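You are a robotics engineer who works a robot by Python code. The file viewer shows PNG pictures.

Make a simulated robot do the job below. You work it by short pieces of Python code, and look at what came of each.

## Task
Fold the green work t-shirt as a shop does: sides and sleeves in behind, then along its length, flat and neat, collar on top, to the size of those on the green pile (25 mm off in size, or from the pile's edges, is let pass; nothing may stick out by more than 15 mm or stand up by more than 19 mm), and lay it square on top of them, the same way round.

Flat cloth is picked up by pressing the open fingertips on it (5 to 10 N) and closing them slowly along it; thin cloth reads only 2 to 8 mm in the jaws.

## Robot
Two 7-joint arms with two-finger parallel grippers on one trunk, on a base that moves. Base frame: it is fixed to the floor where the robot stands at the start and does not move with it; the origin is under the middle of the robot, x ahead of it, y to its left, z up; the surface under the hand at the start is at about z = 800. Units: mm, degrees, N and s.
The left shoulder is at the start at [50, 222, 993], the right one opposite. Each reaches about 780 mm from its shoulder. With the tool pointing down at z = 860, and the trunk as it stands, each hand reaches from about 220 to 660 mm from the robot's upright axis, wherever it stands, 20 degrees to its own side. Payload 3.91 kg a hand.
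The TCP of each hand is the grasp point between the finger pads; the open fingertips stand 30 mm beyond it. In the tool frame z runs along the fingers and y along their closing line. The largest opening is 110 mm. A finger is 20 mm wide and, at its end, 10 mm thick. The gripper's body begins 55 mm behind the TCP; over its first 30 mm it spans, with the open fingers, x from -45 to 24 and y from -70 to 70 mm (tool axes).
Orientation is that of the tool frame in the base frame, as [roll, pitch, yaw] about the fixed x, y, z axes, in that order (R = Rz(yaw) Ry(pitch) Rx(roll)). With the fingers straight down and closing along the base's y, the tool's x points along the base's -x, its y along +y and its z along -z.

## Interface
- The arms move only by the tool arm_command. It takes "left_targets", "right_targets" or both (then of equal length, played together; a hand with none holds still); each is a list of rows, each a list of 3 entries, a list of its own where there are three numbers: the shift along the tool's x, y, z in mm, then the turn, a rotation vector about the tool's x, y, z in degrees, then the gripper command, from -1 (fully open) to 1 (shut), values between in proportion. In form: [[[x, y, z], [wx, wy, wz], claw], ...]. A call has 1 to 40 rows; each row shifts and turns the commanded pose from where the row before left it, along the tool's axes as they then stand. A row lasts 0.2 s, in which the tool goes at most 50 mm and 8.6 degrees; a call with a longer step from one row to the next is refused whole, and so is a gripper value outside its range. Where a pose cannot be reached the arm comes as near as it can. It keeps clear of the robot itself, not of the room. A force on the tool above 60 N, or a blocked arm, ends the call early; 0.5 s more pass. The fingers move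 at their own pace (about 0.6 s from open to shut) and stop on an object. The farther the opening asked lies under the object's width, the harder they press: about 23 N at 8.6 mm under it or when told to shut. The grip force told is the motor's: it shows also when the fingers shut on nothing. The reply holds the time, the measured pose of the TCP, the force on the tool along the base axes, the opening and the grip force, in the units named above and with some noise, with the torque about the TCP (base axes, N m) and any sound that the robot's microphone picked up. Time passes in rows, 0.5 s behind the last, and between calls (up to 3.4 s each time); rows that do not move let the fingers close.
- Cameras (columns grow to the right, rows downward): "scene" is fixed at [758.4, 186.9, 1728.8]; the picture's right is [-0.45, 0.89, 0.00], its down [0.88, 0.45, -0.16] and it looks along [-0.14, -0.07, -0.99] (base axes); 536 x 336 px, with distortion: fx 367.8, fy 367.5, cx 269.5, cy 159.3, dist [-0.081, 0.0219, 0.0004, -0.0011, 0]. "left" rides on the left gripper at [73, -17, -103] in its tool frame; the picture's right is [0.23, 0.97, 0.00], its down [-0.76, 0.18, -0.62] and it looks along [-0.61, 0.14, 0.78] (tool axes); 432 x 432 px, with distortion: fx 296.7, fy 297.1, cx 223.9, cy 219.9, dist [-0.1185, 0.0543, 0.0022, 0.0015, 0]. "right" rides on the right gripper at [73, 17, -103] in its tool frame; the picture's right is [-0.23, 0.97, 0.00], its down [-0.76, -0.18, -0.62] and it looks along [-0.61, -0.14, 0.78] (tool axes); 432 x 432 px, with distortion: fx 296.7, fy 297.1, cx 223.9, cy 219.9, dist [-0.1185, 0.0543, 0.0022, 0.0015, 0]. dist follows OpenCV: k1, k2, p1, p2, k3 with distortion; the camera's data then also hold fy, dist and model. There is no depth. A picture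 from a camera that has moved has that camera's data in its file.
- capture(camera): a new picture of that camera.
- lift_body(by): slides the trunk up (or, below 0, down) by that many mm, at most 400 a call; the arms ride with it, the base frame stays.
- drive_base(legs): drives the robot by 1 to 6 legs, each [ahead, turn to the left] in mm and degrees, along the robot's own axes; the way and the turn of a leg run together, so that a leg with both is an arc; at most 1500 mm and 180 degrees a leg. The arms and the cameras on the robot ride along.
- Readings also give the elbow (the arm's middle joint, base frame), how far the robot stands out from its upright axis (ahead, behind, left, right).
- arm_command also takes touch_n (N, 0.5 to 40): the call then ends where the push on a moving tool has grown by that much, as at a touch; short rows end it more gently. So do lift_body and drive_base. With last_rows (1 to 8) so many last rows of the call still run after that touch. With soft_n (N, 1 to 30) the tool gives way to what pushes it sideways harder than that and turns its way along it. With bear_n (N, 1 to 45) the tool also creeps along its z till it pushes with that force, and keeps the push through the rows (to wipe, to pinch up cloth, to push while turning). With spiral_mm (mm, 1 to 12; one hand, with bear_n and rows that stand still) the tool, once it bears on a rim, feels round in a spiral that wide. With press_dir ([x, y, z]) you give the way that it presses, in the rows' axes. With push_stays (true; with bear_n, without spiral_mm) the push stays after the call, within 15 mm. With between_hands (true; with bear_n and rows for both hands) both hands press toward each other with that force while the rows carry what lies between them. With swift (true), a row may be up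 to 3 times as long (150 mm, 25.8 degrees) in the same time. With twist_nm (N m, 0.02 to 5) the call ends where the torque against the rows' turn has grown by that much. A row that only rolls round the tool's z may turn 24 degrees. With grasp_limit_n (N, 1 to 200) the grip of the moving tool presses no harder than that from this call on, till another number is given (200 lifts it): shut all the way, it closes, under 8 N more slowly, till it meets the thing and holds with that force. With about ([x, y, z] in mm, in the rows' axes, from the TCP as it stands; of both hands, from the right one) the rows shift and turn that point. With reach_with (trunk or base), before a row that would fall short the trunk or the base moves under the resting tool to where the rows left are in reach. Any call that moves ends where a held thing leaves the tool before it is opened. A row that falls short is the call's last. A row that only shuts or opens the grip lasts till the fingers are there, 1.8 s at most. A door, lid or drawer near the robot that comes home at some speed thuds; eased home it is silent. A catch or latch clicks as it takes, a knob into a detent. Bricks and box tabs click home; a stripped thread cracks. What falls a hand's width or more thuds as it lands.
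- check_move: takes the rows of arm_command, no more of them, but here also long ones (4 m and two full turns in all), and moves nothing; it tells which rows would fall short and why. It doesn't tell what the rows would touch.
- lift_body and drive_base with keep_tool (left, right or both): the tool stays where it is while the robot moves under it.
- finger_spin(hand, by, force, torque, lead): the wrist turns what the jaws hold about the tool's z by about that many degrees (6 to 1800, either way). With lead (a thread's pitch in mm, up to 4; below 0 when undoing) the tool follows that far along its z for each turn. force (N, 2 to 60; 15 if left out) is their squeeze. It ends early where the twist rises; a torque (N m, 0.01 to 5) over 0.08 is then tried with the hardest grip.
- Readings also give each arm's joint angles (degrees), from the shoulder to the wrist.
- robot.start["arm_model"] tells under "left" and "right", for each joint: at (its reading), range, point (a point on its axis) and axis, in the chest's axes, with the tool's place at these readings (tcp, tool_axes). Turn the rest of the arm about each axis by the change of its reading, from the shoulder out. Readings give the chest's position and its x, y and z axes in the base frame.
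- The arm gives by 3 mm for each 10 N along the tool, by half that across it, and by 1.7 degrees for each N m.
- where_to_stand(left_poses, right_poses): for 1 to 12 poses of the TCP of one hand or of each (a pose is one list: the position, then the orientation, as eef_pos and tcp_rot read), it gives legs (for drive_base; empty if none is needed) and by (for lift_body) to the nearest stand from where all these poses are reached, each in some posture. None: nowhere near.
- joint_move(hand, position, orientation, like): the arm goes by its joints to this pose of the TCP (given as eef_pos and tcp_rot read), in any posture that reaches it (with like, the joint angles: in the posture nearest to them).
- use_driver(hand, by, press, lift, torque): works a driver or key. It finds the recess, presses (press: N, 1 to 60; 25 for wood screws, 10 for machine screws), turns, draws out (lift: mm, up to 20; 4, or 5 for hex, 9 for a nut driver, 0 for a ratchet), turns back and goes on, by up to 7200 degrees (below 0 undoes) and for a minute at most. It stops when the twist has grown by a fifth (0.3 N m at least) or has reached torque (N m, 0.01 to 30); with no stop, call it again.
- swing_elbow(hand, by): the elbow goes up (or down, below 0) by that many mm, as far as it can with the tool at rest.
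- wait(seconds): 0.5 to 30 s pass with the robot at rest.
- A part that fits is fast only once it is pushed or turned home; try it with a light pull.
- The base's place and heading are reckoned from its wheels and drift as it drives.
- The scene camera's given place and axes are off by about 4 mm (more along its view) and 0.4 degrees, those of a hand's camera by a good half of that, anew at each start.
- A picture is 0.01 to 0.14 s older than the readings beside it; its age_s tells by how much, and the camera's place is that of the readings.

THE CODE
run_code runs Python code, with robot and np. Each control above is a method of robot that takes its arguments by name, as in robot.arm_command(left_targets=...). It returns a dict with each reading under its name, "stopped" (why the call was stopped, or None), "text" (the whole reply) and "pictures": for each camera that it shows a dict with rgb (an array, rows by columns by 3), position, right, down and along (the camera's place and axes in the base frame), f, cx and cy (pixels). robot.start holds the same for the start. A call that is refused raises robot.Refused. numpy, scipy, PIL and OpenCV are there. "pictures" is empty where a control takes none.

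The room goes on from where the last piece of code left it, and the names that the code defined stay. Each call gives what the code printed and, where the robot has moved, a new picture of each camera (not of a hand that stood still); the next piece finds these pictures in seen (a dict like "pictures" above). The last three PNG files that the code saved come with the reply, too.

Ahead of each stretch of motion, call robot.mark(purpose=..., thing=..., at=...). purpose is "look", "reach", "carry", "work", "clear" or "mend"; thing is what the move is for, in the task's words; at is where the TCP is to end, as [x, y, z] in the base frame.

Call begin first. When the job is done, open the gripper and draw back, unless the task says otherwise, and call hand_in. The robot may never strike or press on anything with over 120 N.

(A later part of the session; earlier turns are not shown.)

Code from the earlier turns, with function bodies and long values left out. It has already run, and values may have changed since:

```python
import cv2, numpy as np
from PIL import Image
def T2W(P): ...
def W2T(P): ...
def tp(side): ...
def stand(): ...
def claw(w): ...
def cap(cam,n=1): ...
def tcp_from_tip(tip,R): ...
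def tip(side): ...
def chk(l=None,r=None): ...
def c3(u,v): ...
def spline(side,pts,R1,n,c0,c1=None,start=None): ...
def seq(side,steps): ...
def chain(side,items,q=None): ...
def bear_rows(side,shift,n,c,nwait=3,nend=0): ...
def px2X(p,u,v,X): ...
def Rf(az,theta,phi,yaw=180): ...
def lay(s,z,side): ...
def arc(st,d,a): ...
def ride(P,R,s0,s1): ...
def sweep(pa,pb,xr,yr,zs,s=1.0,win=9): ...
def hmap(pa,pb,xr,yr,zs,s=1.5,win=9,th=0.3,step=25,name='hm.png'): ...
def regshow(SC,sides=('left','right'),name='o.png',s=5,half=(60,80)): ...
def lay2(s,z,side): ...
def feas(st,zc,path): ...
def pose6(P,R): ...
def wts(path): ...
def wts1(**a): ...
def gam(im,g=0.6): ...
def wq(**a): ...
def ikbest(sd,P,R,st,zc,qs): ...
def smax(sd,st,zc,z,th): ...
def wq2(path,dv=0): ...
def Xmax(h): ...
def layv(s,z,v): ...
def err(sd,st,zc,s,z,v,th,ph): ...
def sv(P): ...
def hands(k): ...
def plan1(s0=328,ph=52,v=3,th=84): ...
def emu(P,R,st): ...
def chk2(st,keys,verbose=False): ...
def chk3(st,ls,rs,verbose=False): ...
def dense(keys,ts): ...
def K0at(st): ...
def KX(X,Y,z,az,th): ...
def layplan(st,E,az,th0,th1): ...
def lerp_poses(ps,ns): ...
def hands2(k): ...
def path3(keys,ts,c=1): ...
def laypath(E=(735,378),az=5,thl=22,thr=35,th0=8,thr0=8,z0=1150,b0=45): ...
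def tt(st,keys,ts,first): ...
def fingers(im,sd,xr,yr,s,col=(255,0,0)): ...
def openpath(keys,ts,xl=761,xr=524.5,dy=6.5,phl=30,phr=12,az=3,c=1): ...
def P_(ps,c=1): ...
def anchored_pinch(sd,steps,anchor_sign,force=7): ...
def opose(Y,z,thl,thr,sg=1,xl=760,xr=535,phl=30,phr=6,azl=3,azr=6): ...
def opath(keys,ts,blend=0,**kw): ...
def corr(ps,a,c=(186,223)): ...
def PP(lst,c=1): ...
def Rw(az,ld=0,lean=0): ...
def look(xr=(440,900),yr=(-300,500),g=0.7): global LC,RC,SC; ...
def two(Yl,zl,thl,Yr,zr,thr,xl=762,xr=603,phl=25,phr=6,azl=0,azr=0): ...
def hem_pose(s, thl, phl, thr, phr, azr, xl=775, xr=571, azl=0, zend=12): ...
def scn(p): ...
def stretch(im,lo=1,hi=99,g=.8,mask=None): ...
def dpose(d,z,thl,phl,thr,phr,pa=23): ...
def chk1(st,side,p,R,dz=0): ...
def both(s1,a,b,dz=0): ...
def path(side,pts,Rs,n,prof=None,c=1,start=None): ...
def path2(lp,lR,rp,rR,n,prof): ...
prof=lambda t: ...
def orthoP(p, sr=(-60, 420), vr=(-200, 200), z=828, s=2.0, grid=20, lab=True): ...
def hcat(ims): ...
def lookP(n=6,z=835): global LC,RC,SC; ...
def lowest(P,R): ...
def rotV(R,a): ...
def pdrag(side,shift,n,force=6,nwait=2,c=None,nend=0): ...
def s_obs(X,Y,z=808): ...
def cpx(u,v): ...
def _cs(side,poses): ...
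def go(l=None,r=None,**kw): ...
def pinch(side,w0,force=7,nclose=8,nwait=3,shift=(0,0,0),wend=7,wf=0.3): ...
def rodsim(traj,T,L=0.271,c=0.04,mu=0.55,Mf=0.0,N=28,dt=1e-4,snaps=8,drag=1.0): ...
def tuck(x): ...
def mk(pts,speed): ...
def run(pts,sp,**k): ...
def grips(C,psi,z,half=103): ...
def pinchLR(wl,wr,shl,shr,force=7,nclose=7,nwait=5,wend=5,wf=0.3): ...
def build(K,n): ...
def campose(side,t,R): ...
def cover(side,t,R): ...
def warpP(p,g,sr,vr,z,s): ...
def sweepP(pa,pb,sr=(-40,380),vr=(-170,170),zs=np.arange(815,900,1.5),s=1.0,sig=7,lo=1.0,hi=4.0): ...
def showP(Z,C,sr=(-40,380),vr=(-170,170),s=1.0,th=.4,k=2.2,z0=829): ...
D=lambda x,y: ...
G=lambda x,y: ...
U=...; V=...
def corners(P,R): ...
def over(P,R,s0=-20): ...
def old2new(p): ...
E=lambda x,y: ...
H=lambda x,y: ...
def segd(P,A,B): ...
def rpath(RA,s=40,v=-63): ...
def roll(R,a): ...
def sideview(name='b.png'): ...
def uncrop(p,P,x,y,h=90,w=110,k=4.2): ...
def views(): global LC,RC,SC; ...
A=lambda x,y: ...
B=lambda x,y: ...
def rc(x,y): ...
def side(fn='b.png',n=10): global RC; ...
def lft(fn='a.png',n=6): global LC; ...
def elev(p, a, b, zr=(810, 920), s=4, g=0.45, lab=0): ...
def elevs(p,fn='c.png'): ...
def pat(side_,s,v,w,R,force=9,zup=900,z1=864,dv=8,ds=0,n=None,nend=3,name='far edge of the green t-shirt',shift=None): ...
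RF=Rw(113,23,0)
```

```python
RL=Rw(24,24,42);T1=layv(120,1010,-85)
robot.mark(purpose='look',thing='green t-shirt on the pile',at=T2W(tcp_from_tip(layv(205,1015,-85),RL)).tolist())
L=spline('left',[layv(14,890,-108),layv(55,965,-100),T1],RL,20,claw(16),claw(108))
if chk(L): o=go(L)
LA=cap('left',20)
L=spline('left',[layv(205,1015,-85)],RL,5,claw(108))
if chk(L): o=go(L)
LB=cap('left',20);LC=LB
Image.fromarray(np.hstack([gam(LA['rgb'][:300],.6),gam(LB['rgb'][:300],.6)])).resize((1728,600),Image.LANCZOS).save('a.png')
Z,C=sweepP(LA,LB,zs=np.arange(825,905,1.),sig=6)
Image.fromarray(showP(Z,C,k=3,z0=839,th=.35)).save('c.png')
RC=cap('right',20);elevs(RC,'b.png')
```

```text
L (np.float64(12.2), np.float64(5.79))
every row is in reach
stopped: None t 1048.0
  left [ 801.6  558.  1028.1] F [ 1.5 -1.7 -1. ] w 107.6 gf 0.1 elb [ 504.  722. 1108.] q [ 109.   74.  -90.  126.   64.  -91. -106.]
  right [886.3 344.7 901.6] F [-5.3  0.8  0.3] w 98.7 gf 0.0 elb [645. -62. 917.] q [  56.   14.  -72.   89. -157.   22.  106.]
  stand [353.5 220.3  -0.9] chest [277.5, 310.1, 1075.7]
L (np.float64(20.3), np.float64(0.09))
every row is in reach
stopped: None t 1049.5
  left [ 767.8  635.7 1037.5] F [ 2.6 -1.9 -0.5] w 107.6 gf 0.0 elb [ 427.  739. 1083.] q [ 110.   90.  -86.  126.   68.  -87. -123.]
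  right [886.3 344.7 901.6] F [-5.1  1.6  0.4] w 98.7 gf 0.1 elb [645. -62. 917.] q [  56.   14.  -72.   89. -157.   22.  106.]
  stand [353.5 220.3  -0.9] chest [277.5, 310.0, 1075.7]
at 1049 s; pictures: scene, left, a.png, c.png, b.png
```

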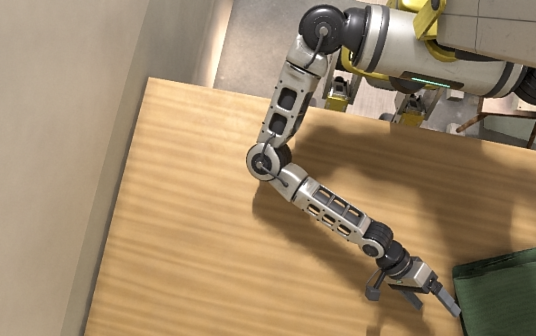

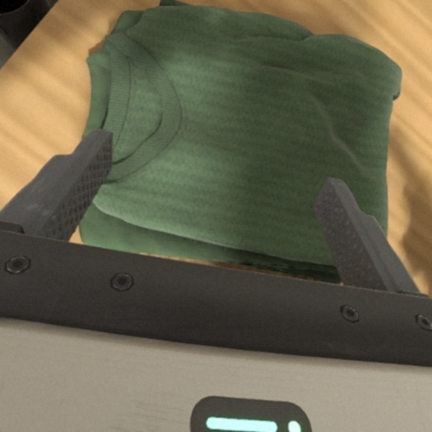

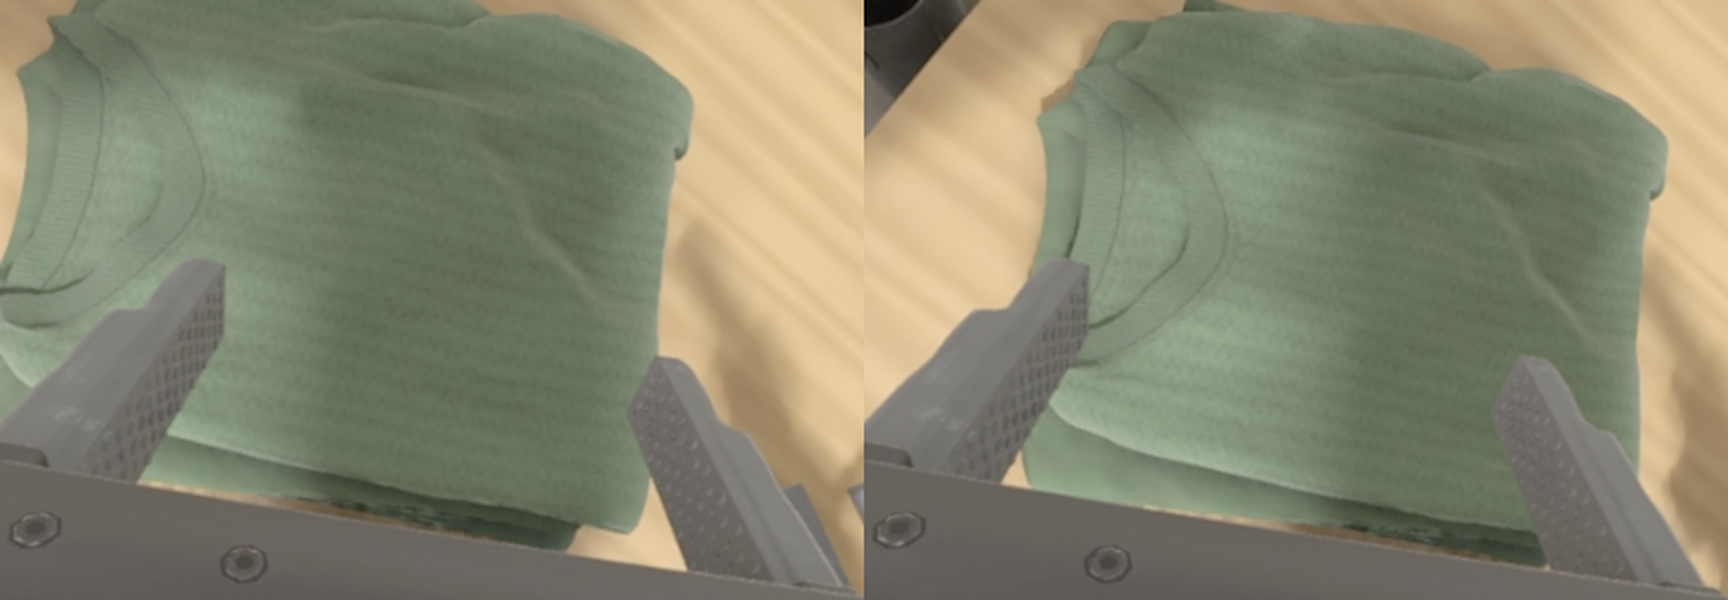

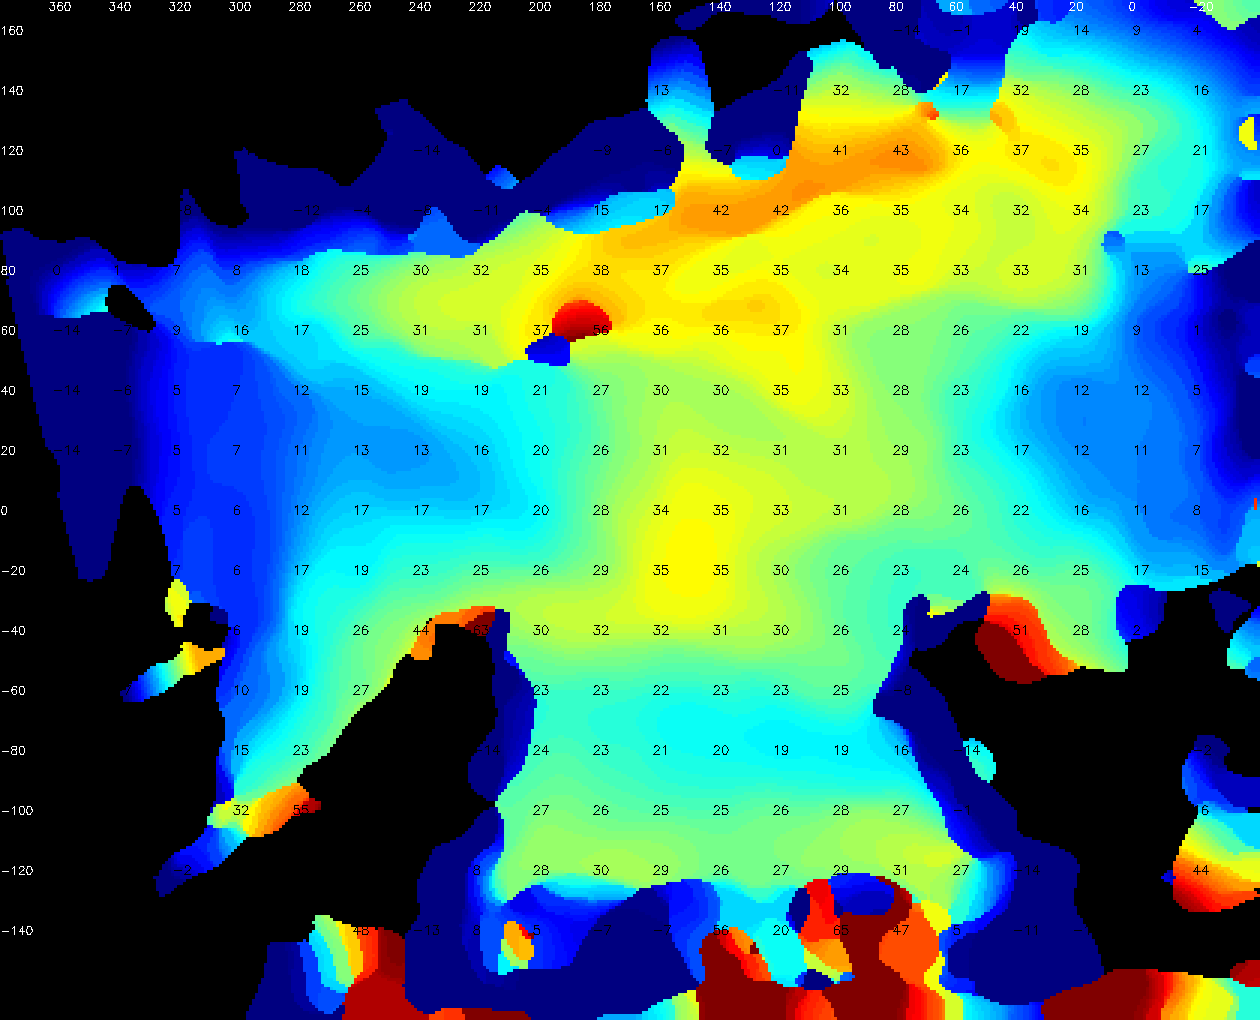

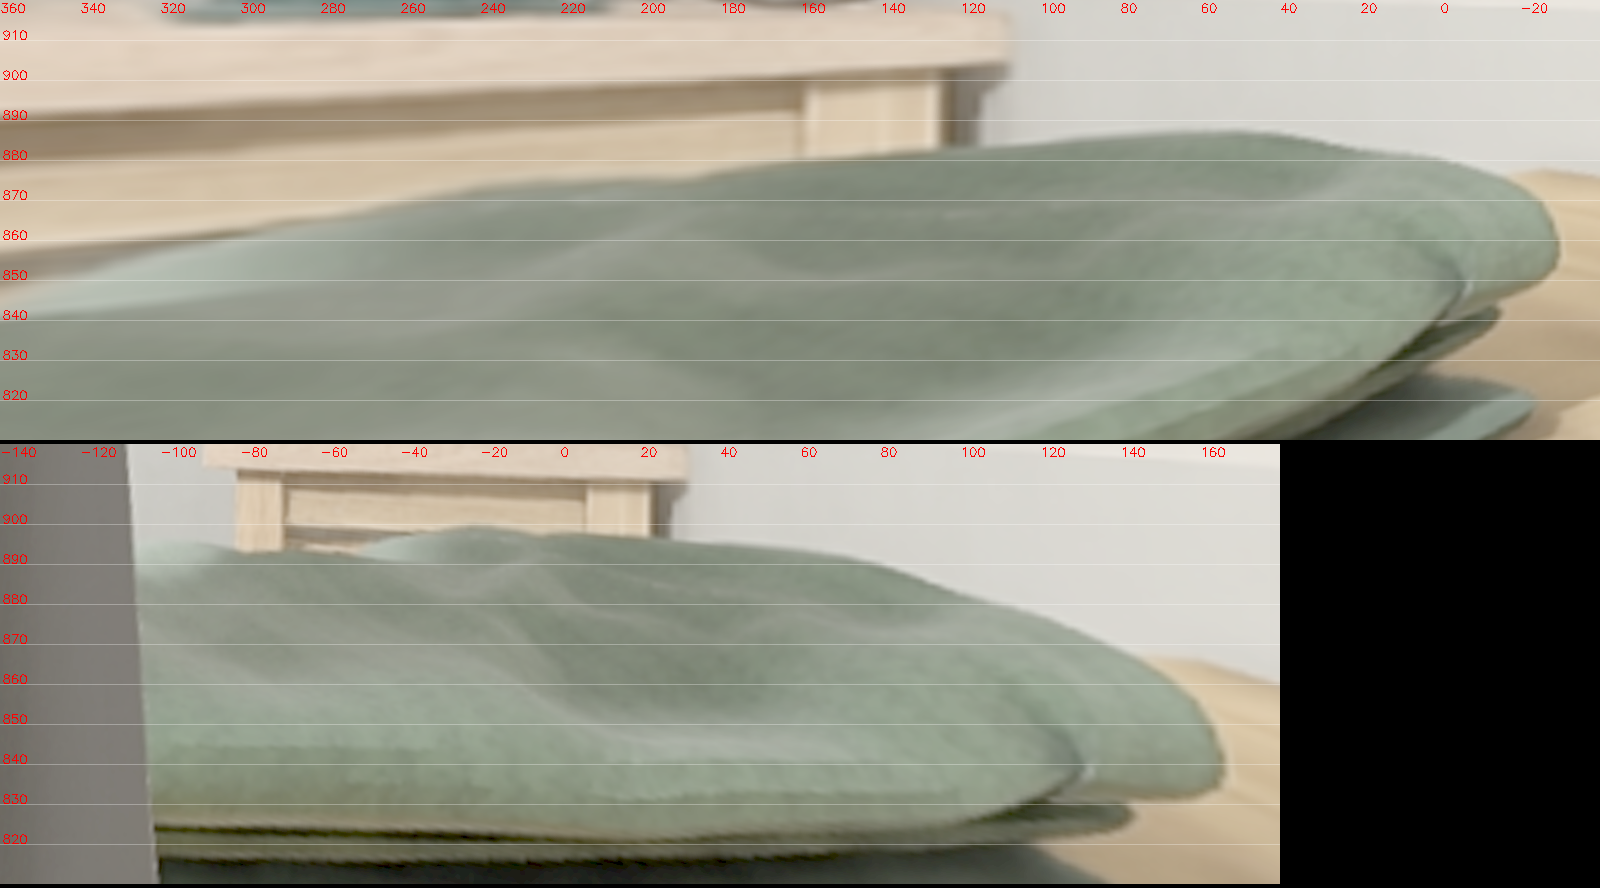

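```python
SC=cap('scene',16)
Image.fromarray(gam(orthoP(LA,sr=(-60,380),vr=(-170,170),z=850,s=3),.7)).save('a.png')
Image.fromarray(gam(orthoP(LB,sr=(-60,380),vr=(-170,170),z=850,s=3),.7)).save('b.png')
Image.fromarray(hcat([gam(orthoP(scn(SC),sr=(-60,200),vr=(-180,60),z=z,s=3),.55) for z in(850,828)])).save('c.png')
print(sv(W2T(LA['position'])),sv(W2T(LB['position'])),sv(W2T(scn(SC)['position'])))
```

```text
[ 136.44146036 -119.16714615 1154.6       ] [ 221.52028873 -119.74417566 1164.1       ] [-417.31769718 -359.73206909 1728.8       ]
at 1049 s; pictures: a.png, b.png, c.png
```

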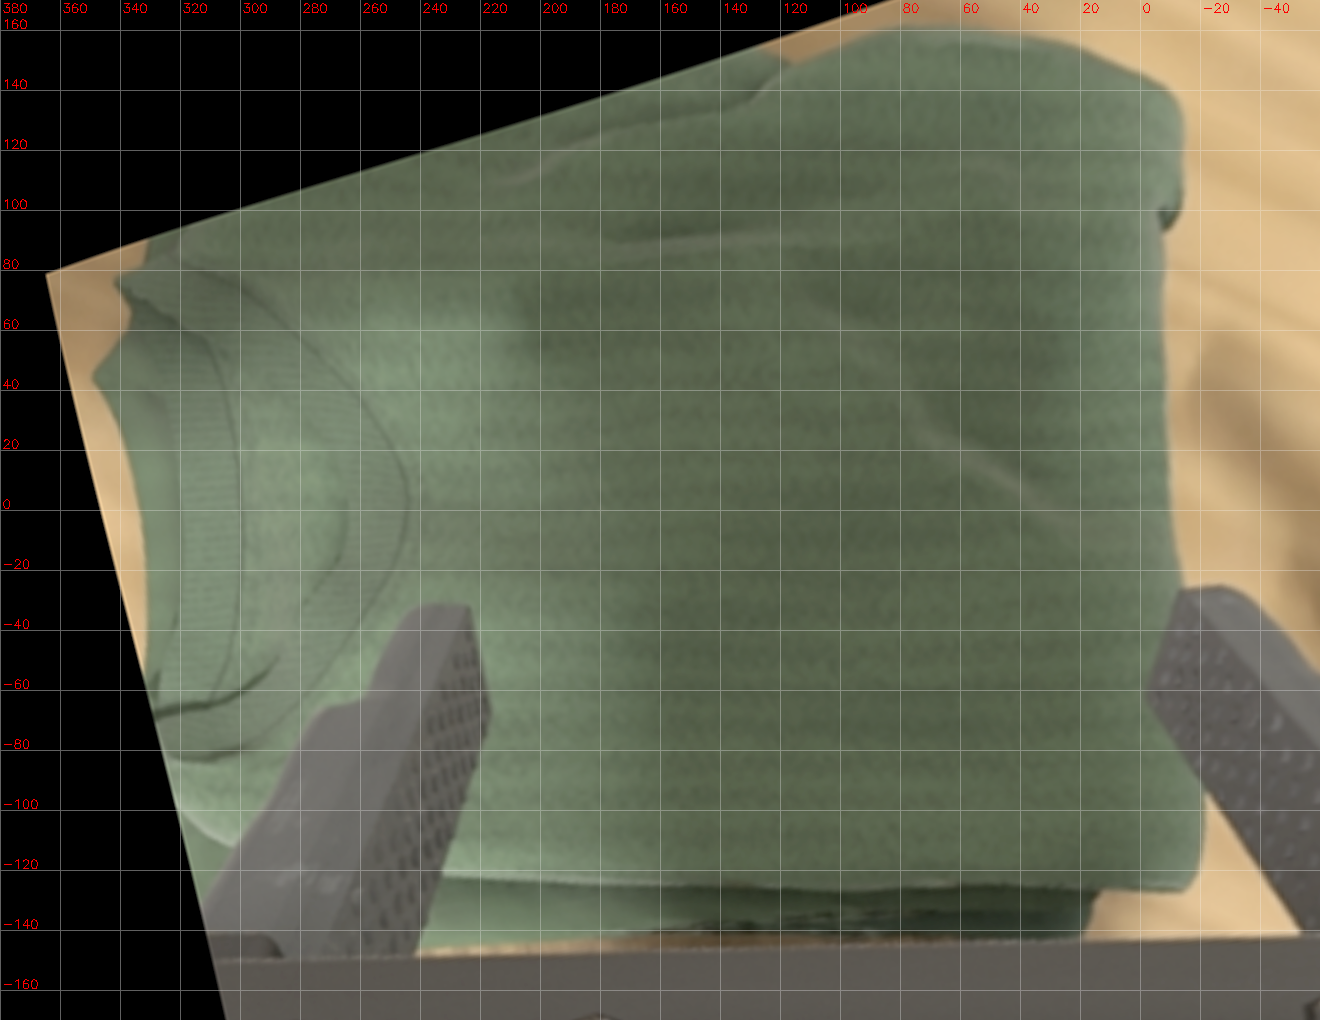

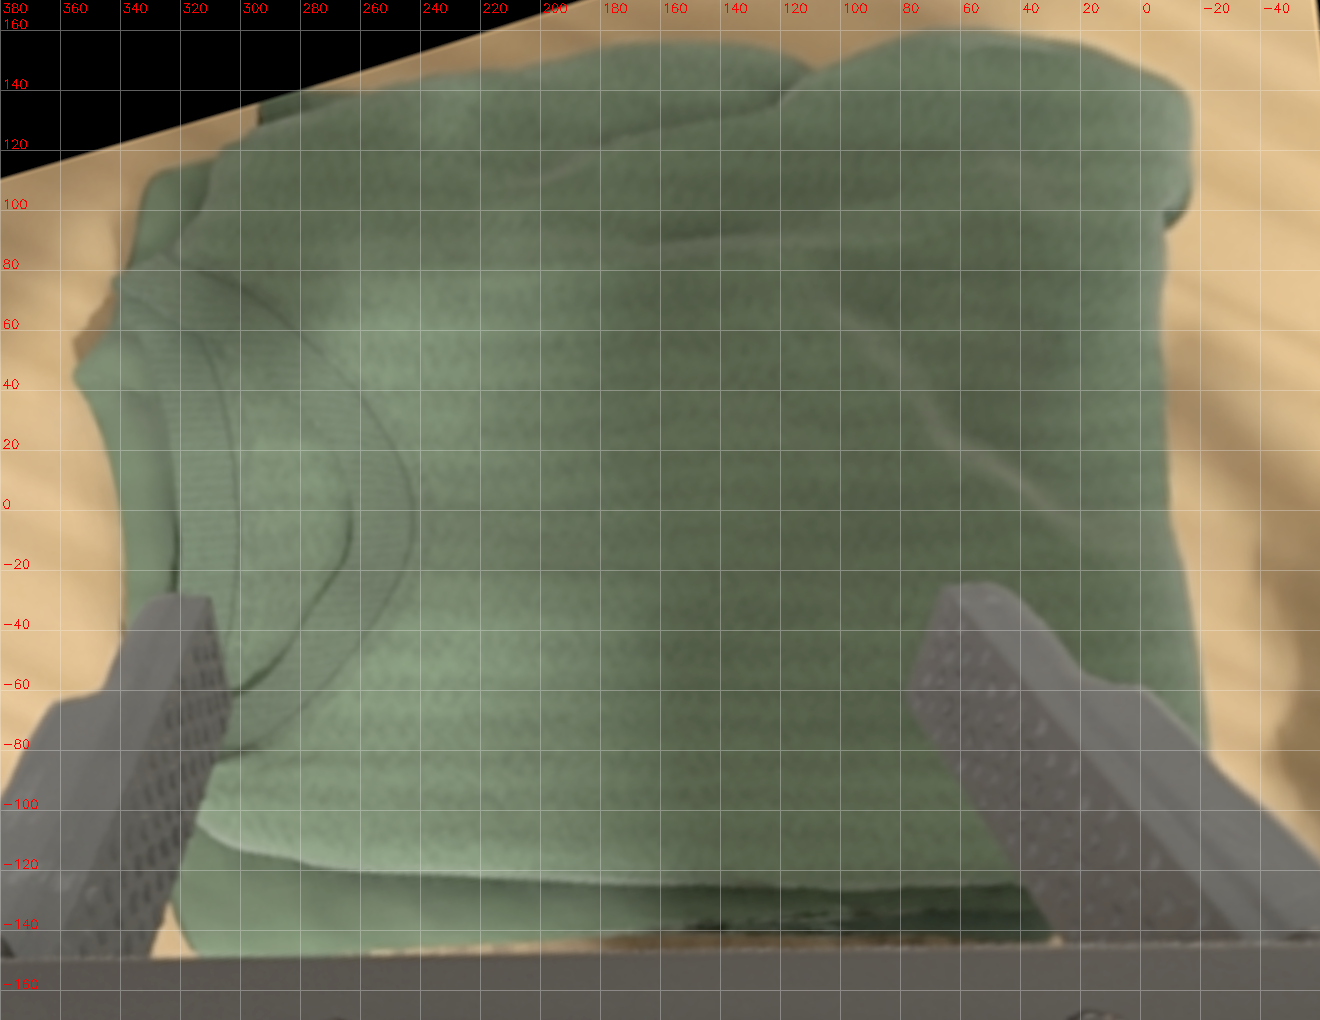

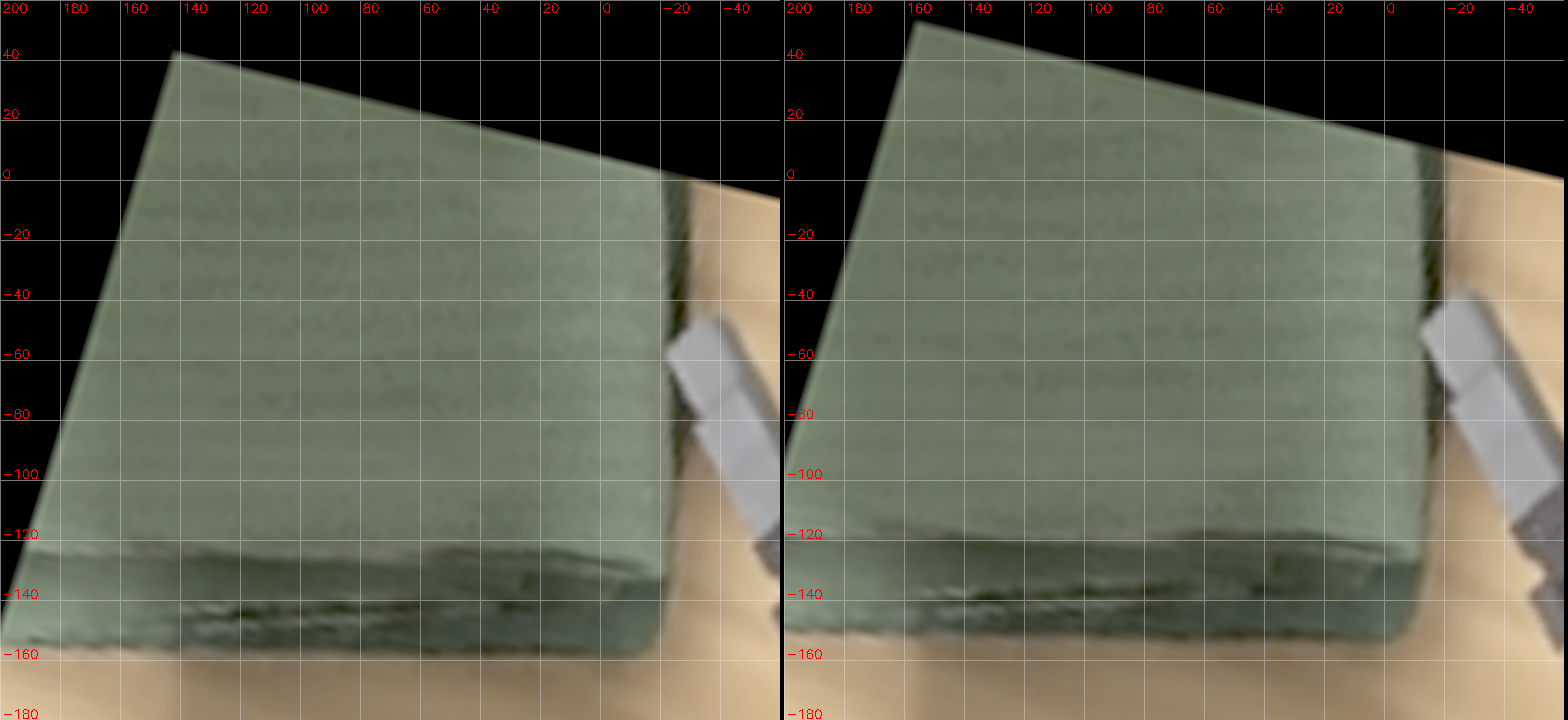

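```python
RD=Rw(113,23,0)
print(chk1(stand(),'left',layv(262,850,-5),RD),chk1(stand(),'left',layv(280,850,-18),RD))
T1=layv(260,866,-5)
robot.mark(purpose='reach',thing='green t-shirt on the pile',at=T2W(tcp_from_tip(T1,RD)).tolist())
L=spline('left',[layv(245,945,-30),layv(259,890,-7),T1],RD,22,claw(108))
if chk(L):
    o=go(L)
    o=pdrag('left',np.zeros(3),1,force=8,nwait=5,c=claw(108),nend=2)
    print(sv(tip('left')),[ (k,o[k]) for k in o if 'torque' in k])
side();lft()
RC0=RC;LC0=LC;SC0=cap('scene',10)
```

```text
(0, '') (0, '')
L (np.float64(10.5), np.float64(5.27))
every row is in reach
stopped: None t 1054.4
  left [837.9 726.9 896.1] F [ 2.3 -1.8 -1.2] w 107.6 gf 0.0 elb [ 550.  703. 1083.] q [ 94.  66. -94.  64.  92. -90. -68.]
  right [886.  344.9 901.7] F [-2.2  1.1  0. ] w 98.7 gf 0.0 elb [645. -62. 917.] q [  56.   14.  -72.   89. -156.   22.  106.]
  stand [353.4 220.4  -0.9] chest [277.3, 310.1, 1074.4]
stopped: None t 1056.2
  left [838.3 727.  878.9] F [ 2.9 -1.9  6.2] w 107.6 gf 0.0 elb [ 551.  702. 1078.] q [ 92.  66. -94.  64.  92. -88. -68.]
  right [886.  344.6 901.8] F [-2.1  1.1 -0.1] w 98.7 gf 0.2 elb [645. -62. 917.] q [  56.   14.  -72.   89. -156.   22.  106.]
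  stand [353.5 220.3  -0.9] chest [277.3, 309.7, 1074.5]
[261.02334443  -4.38838435 848.9       ] []
at 1058 s; pictures: scene, left, b.png, a.png
```

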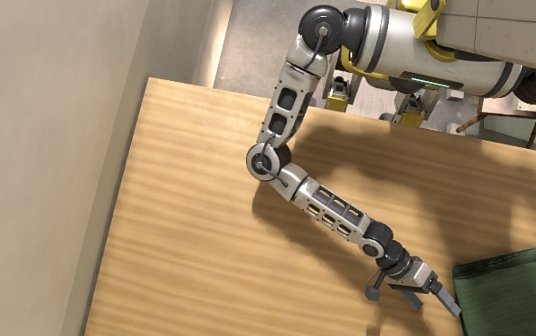

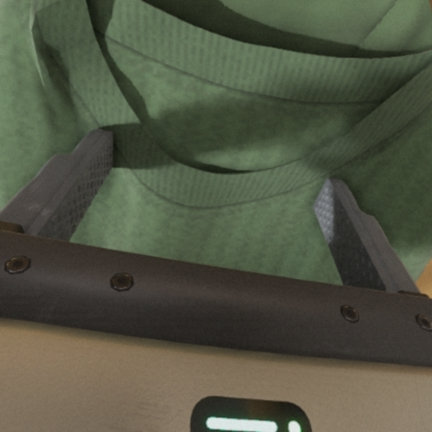

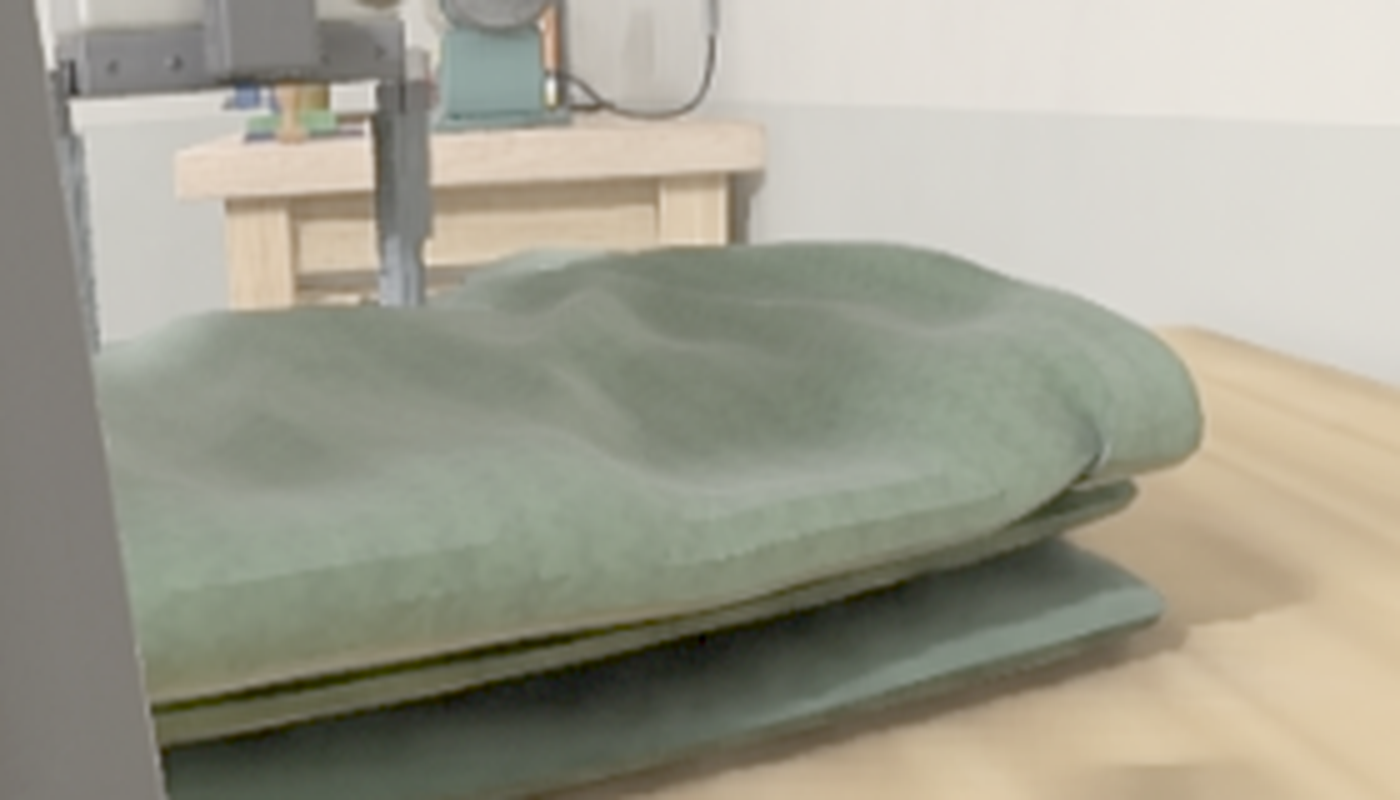

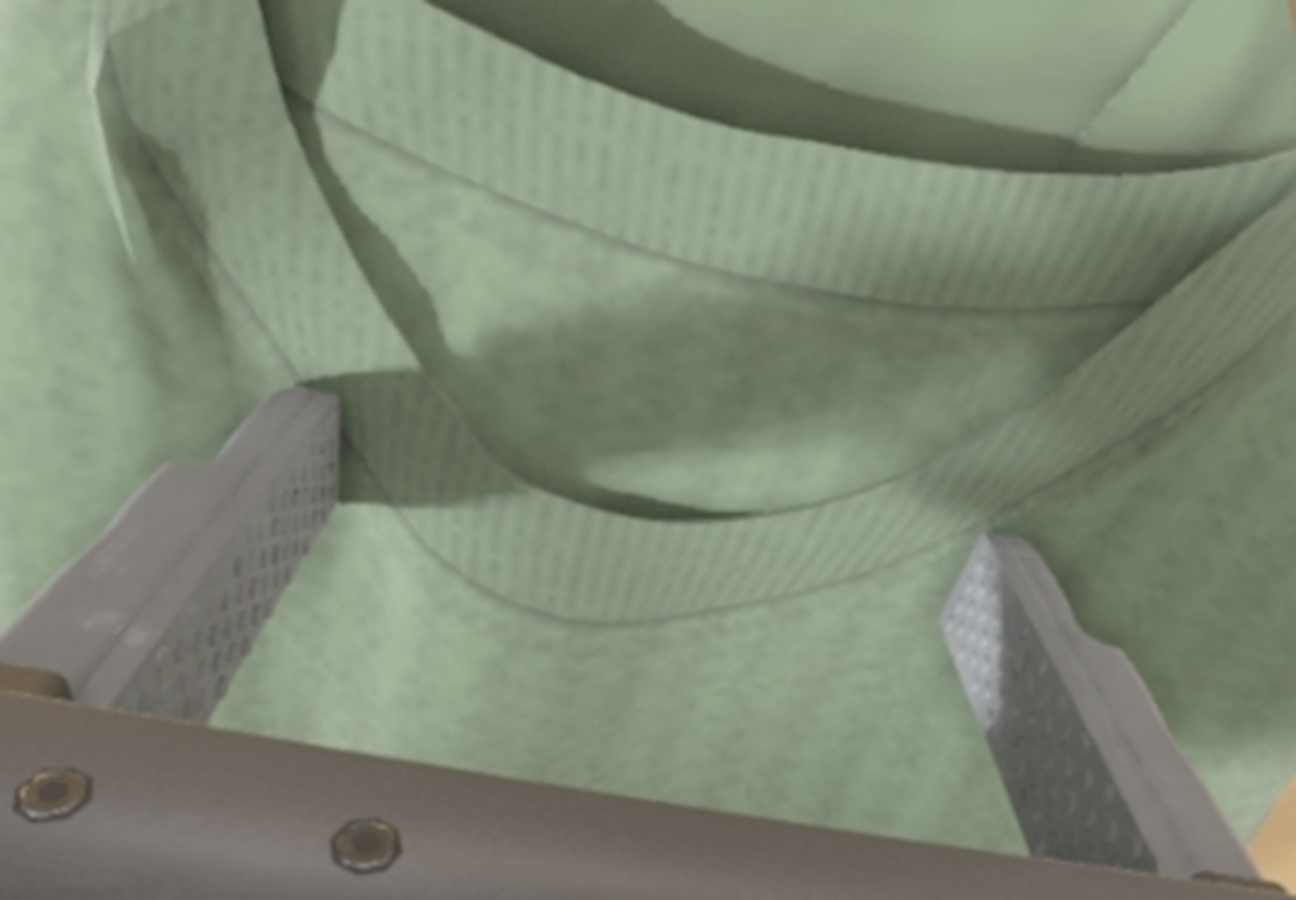

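```python
print(o['text'][:900])
robot.mark(purpose='work',thing='green t-shirt on the pile',at=T2W(tp('left')+U*16-V*11).tolist())
o=pdrag('left',U*8-V*5,5,force=8,nwait=1,c=claw(108),nend=1);print(sv(tip('left')))
side();lft()
SC=cap('scene',10)
Image.fromarray(hcat([gam(orthoP(scn(p),sr=(-60,200),vr=(-180,60),z=850,s=3),.55) for p in(SC0,SC)])).save('c.png')
```

```text
time_s: 1056.2
left_eef_pos: [602.2, 932.0, 878.9]
left_tcp_rot: [-180.0, 0.0, 129.4]
left_wrist_force: [3.3, -1.0, 6.2]
left_mean force: [3.01, -0.72, 1.96]
left_moment: [-0.12, 0.46, 0.1]
left_width: 107.6
left_finger_force: 0.0
left_joint angles: [91.9, 65.7, -94.3, 63.9, 91.9, -88.1, -67.8]
left_elbow: [333.0, 828.0, 1078.0]
right_eef_pos: [754.7, 578.1, 901.8]
right_tcp_rot: [-102.4, -17.6, -16.1]
right_wrist_force: [-2.3, 0.5, -0.1]
right_mean force: [-2.45, 0.4, -0.1]
right_moment: [0.13, 0.17, -0.16]
right_width: 98.7
right_finger_force: 0.2
right_joint angles: [56.2, 14.3, -71.6, 88.9, -156.5, 22.5, 105.9]
right_elbow: [637.0, 121.0, 916.9]
left joints allow a turn about the tool's z of: [100.0, -240.0]
trunk travel left (down, up): [-317.0, 166.0]
robot x, y, heading: [278.0, 310.2, 15.3]
stands out: [560.0, 290.0, 600.0, 340.0]
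chest position: [277.3, 309.7, 1074.5]
chest axes
stopped: None t 1059.1
  left [831.1 731.4 878. ] F [ 3.7 -3.7  6.3] w 107.2 gf 0.1 elb [ 544.  706. 1077.] q [ 92.  67. -94.  65.  92. -88. -68.]
  right [886.  344.5 901.8] F [-2.3  1.1 -0.1] w 98.7 gf 0.0 elb [645. -62. 917.] q [  56.   14.  -72.   89. -156.   22.  106.]
  stand [353.5 220.3  -0.9] chest [277.4, 309.6, 1074.4]
[267.69628143  -9.31803681 848.00045692]
at 1059 s; pictures: scene, left, b.png, a.png, c.png
```

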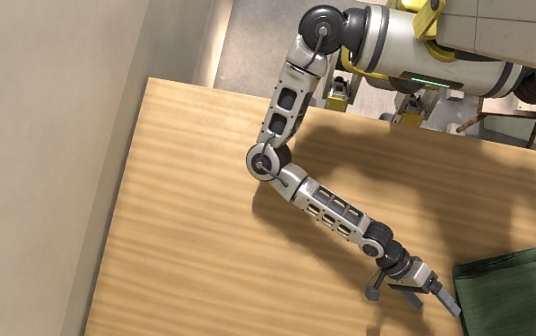

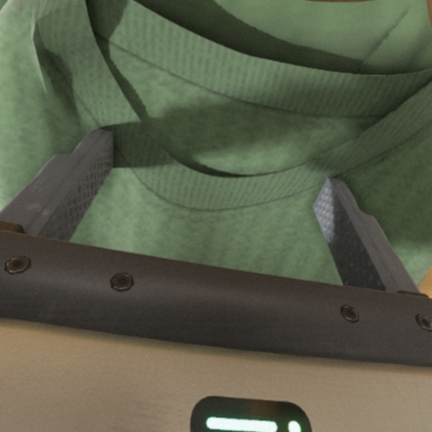

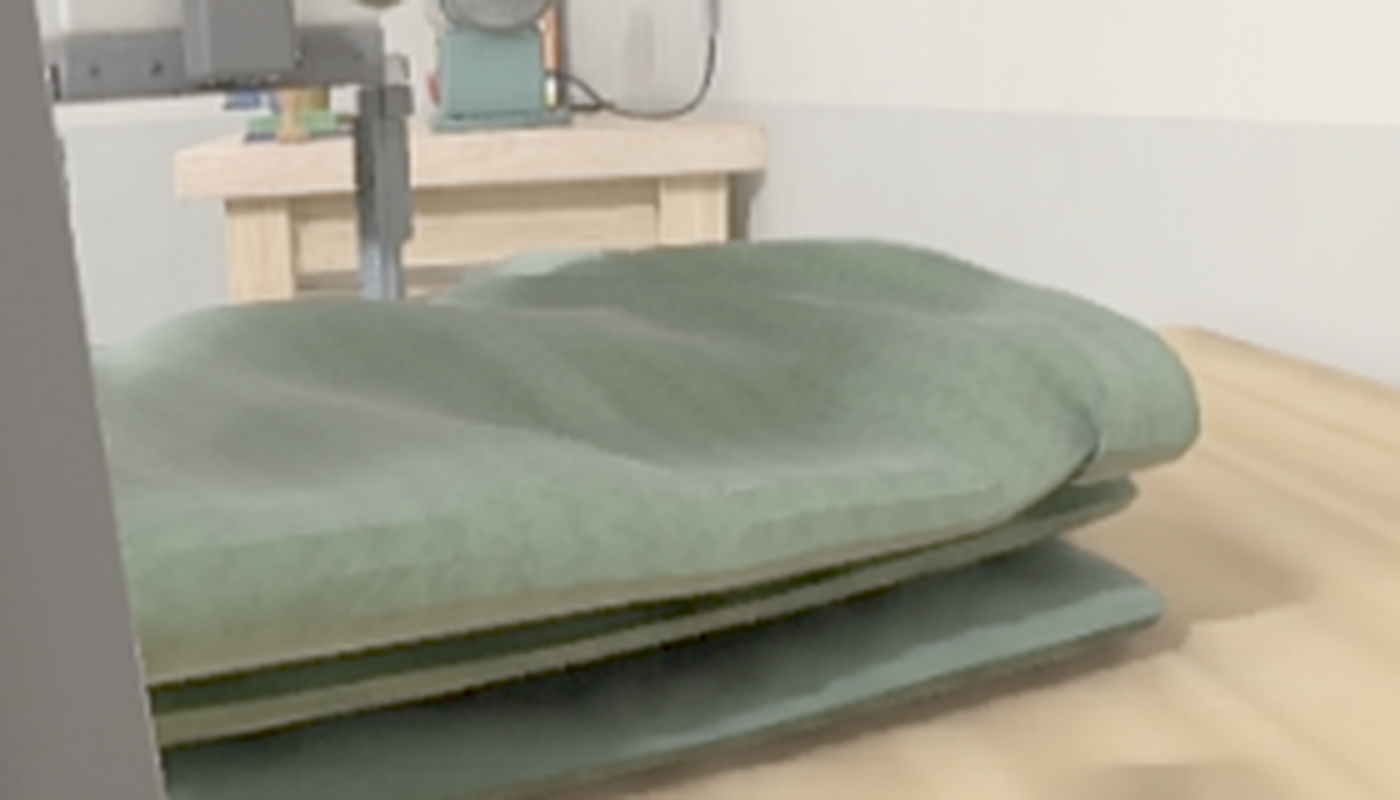

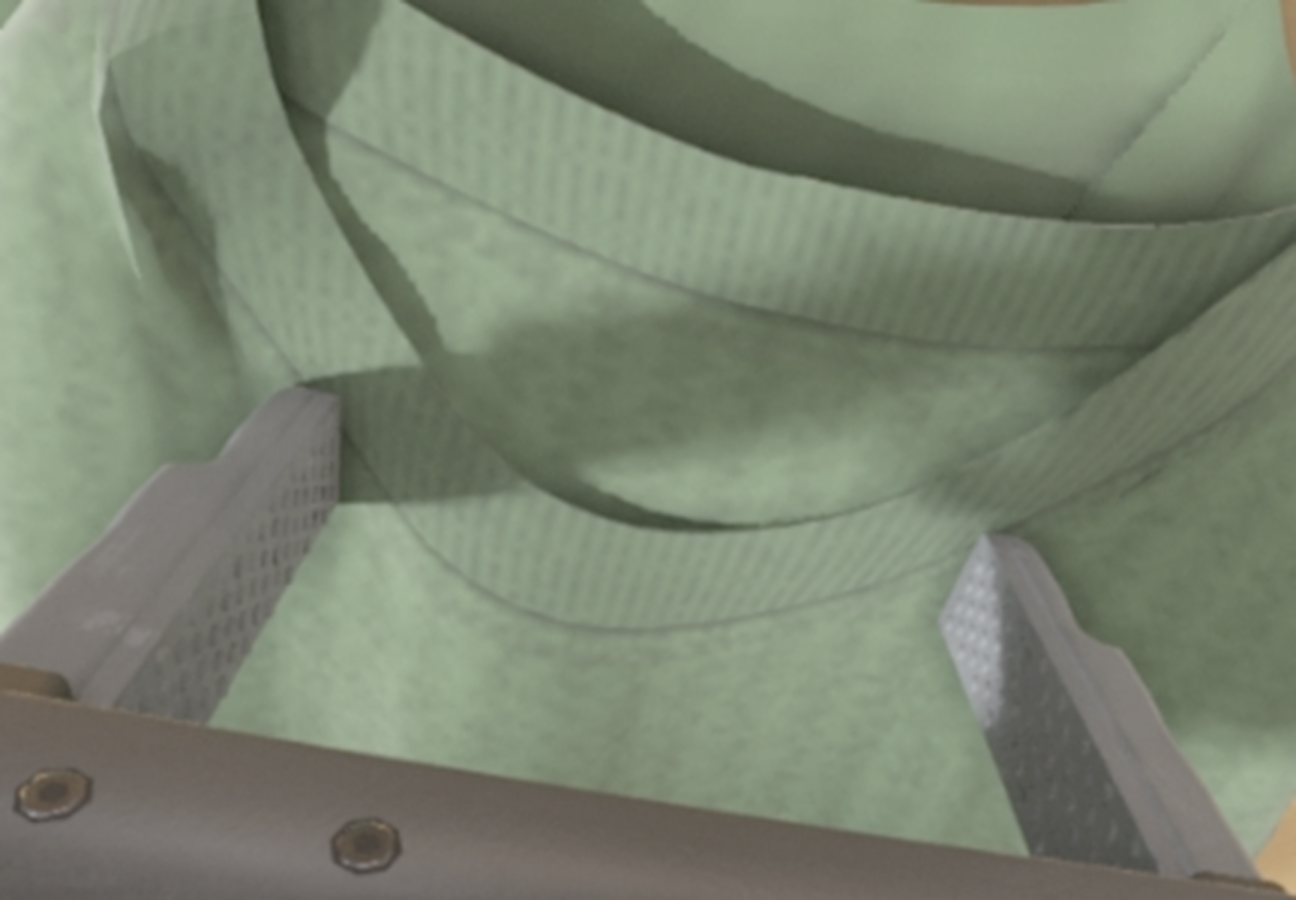

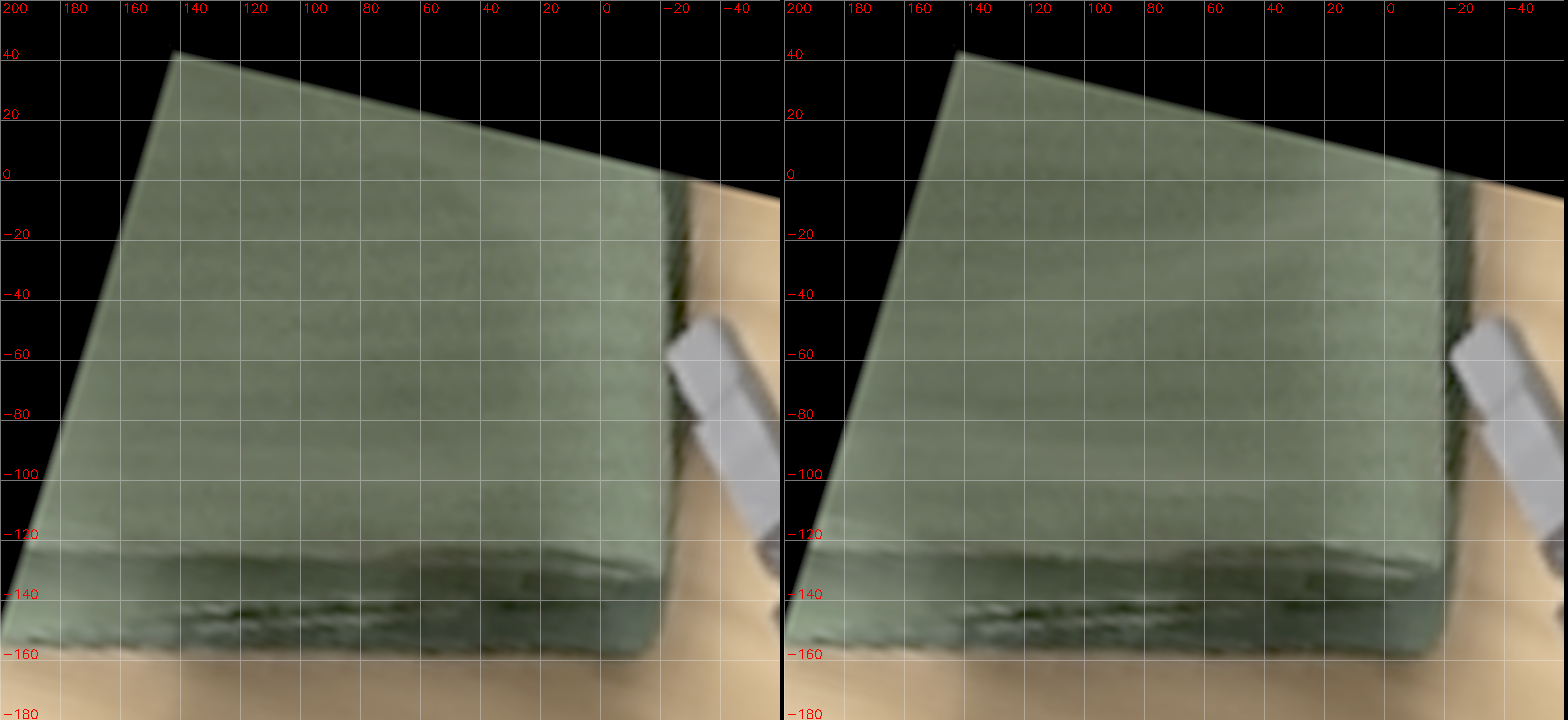

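```python
RH=Rw(23,23,22);T1=layv(292,905,120)
robot.mark(purpose='reach',thing='far hem corner of the green t-shirt',at=T2W(tcp_from_tip(T1,RH)).tolist())
L=spline('left',[layv(268,885,-8),layv(278,915,50),T1],RH,19,claw(108),claw(36))
L[0]=(L[0][0],L[0][1],claw(108));L[1]=(L[1][0],L[1][1],claw(108))
if chk(L): o=go(L)
side();lft(n=12);LH=LC
Image.fromarray(gam(orthoP(LC,sr=(200,380),vr=(40,180),z=848,s=7,grid=10),.6)).save('c.png')
```

```text
L (np.float64(11.6), np.float64(5.84))
every row is in reach
stopped: None t 1063.6
  left [929.7 800.4 929.4] F [ 1.6 -2.4  1.3] w 35.5 gf 0.1 elb [ 593.  674. 1086.] q [  93.   56.  -89.   40.   84.  -72. -172.]
  right [886.1 344.9 901.6] F [-3.6  0.7 -0.1] w 98.7 gf 0.1 elb [645. -62. 917.] q [  56.   14.  -72.   89. -156.   22.  106.]
  stand [353.5 220.3  -0.9] chest [277.4, 310.1, 1074.9]
at 1064 s; pictures: scene, left, b.png, a.png, c.png
```

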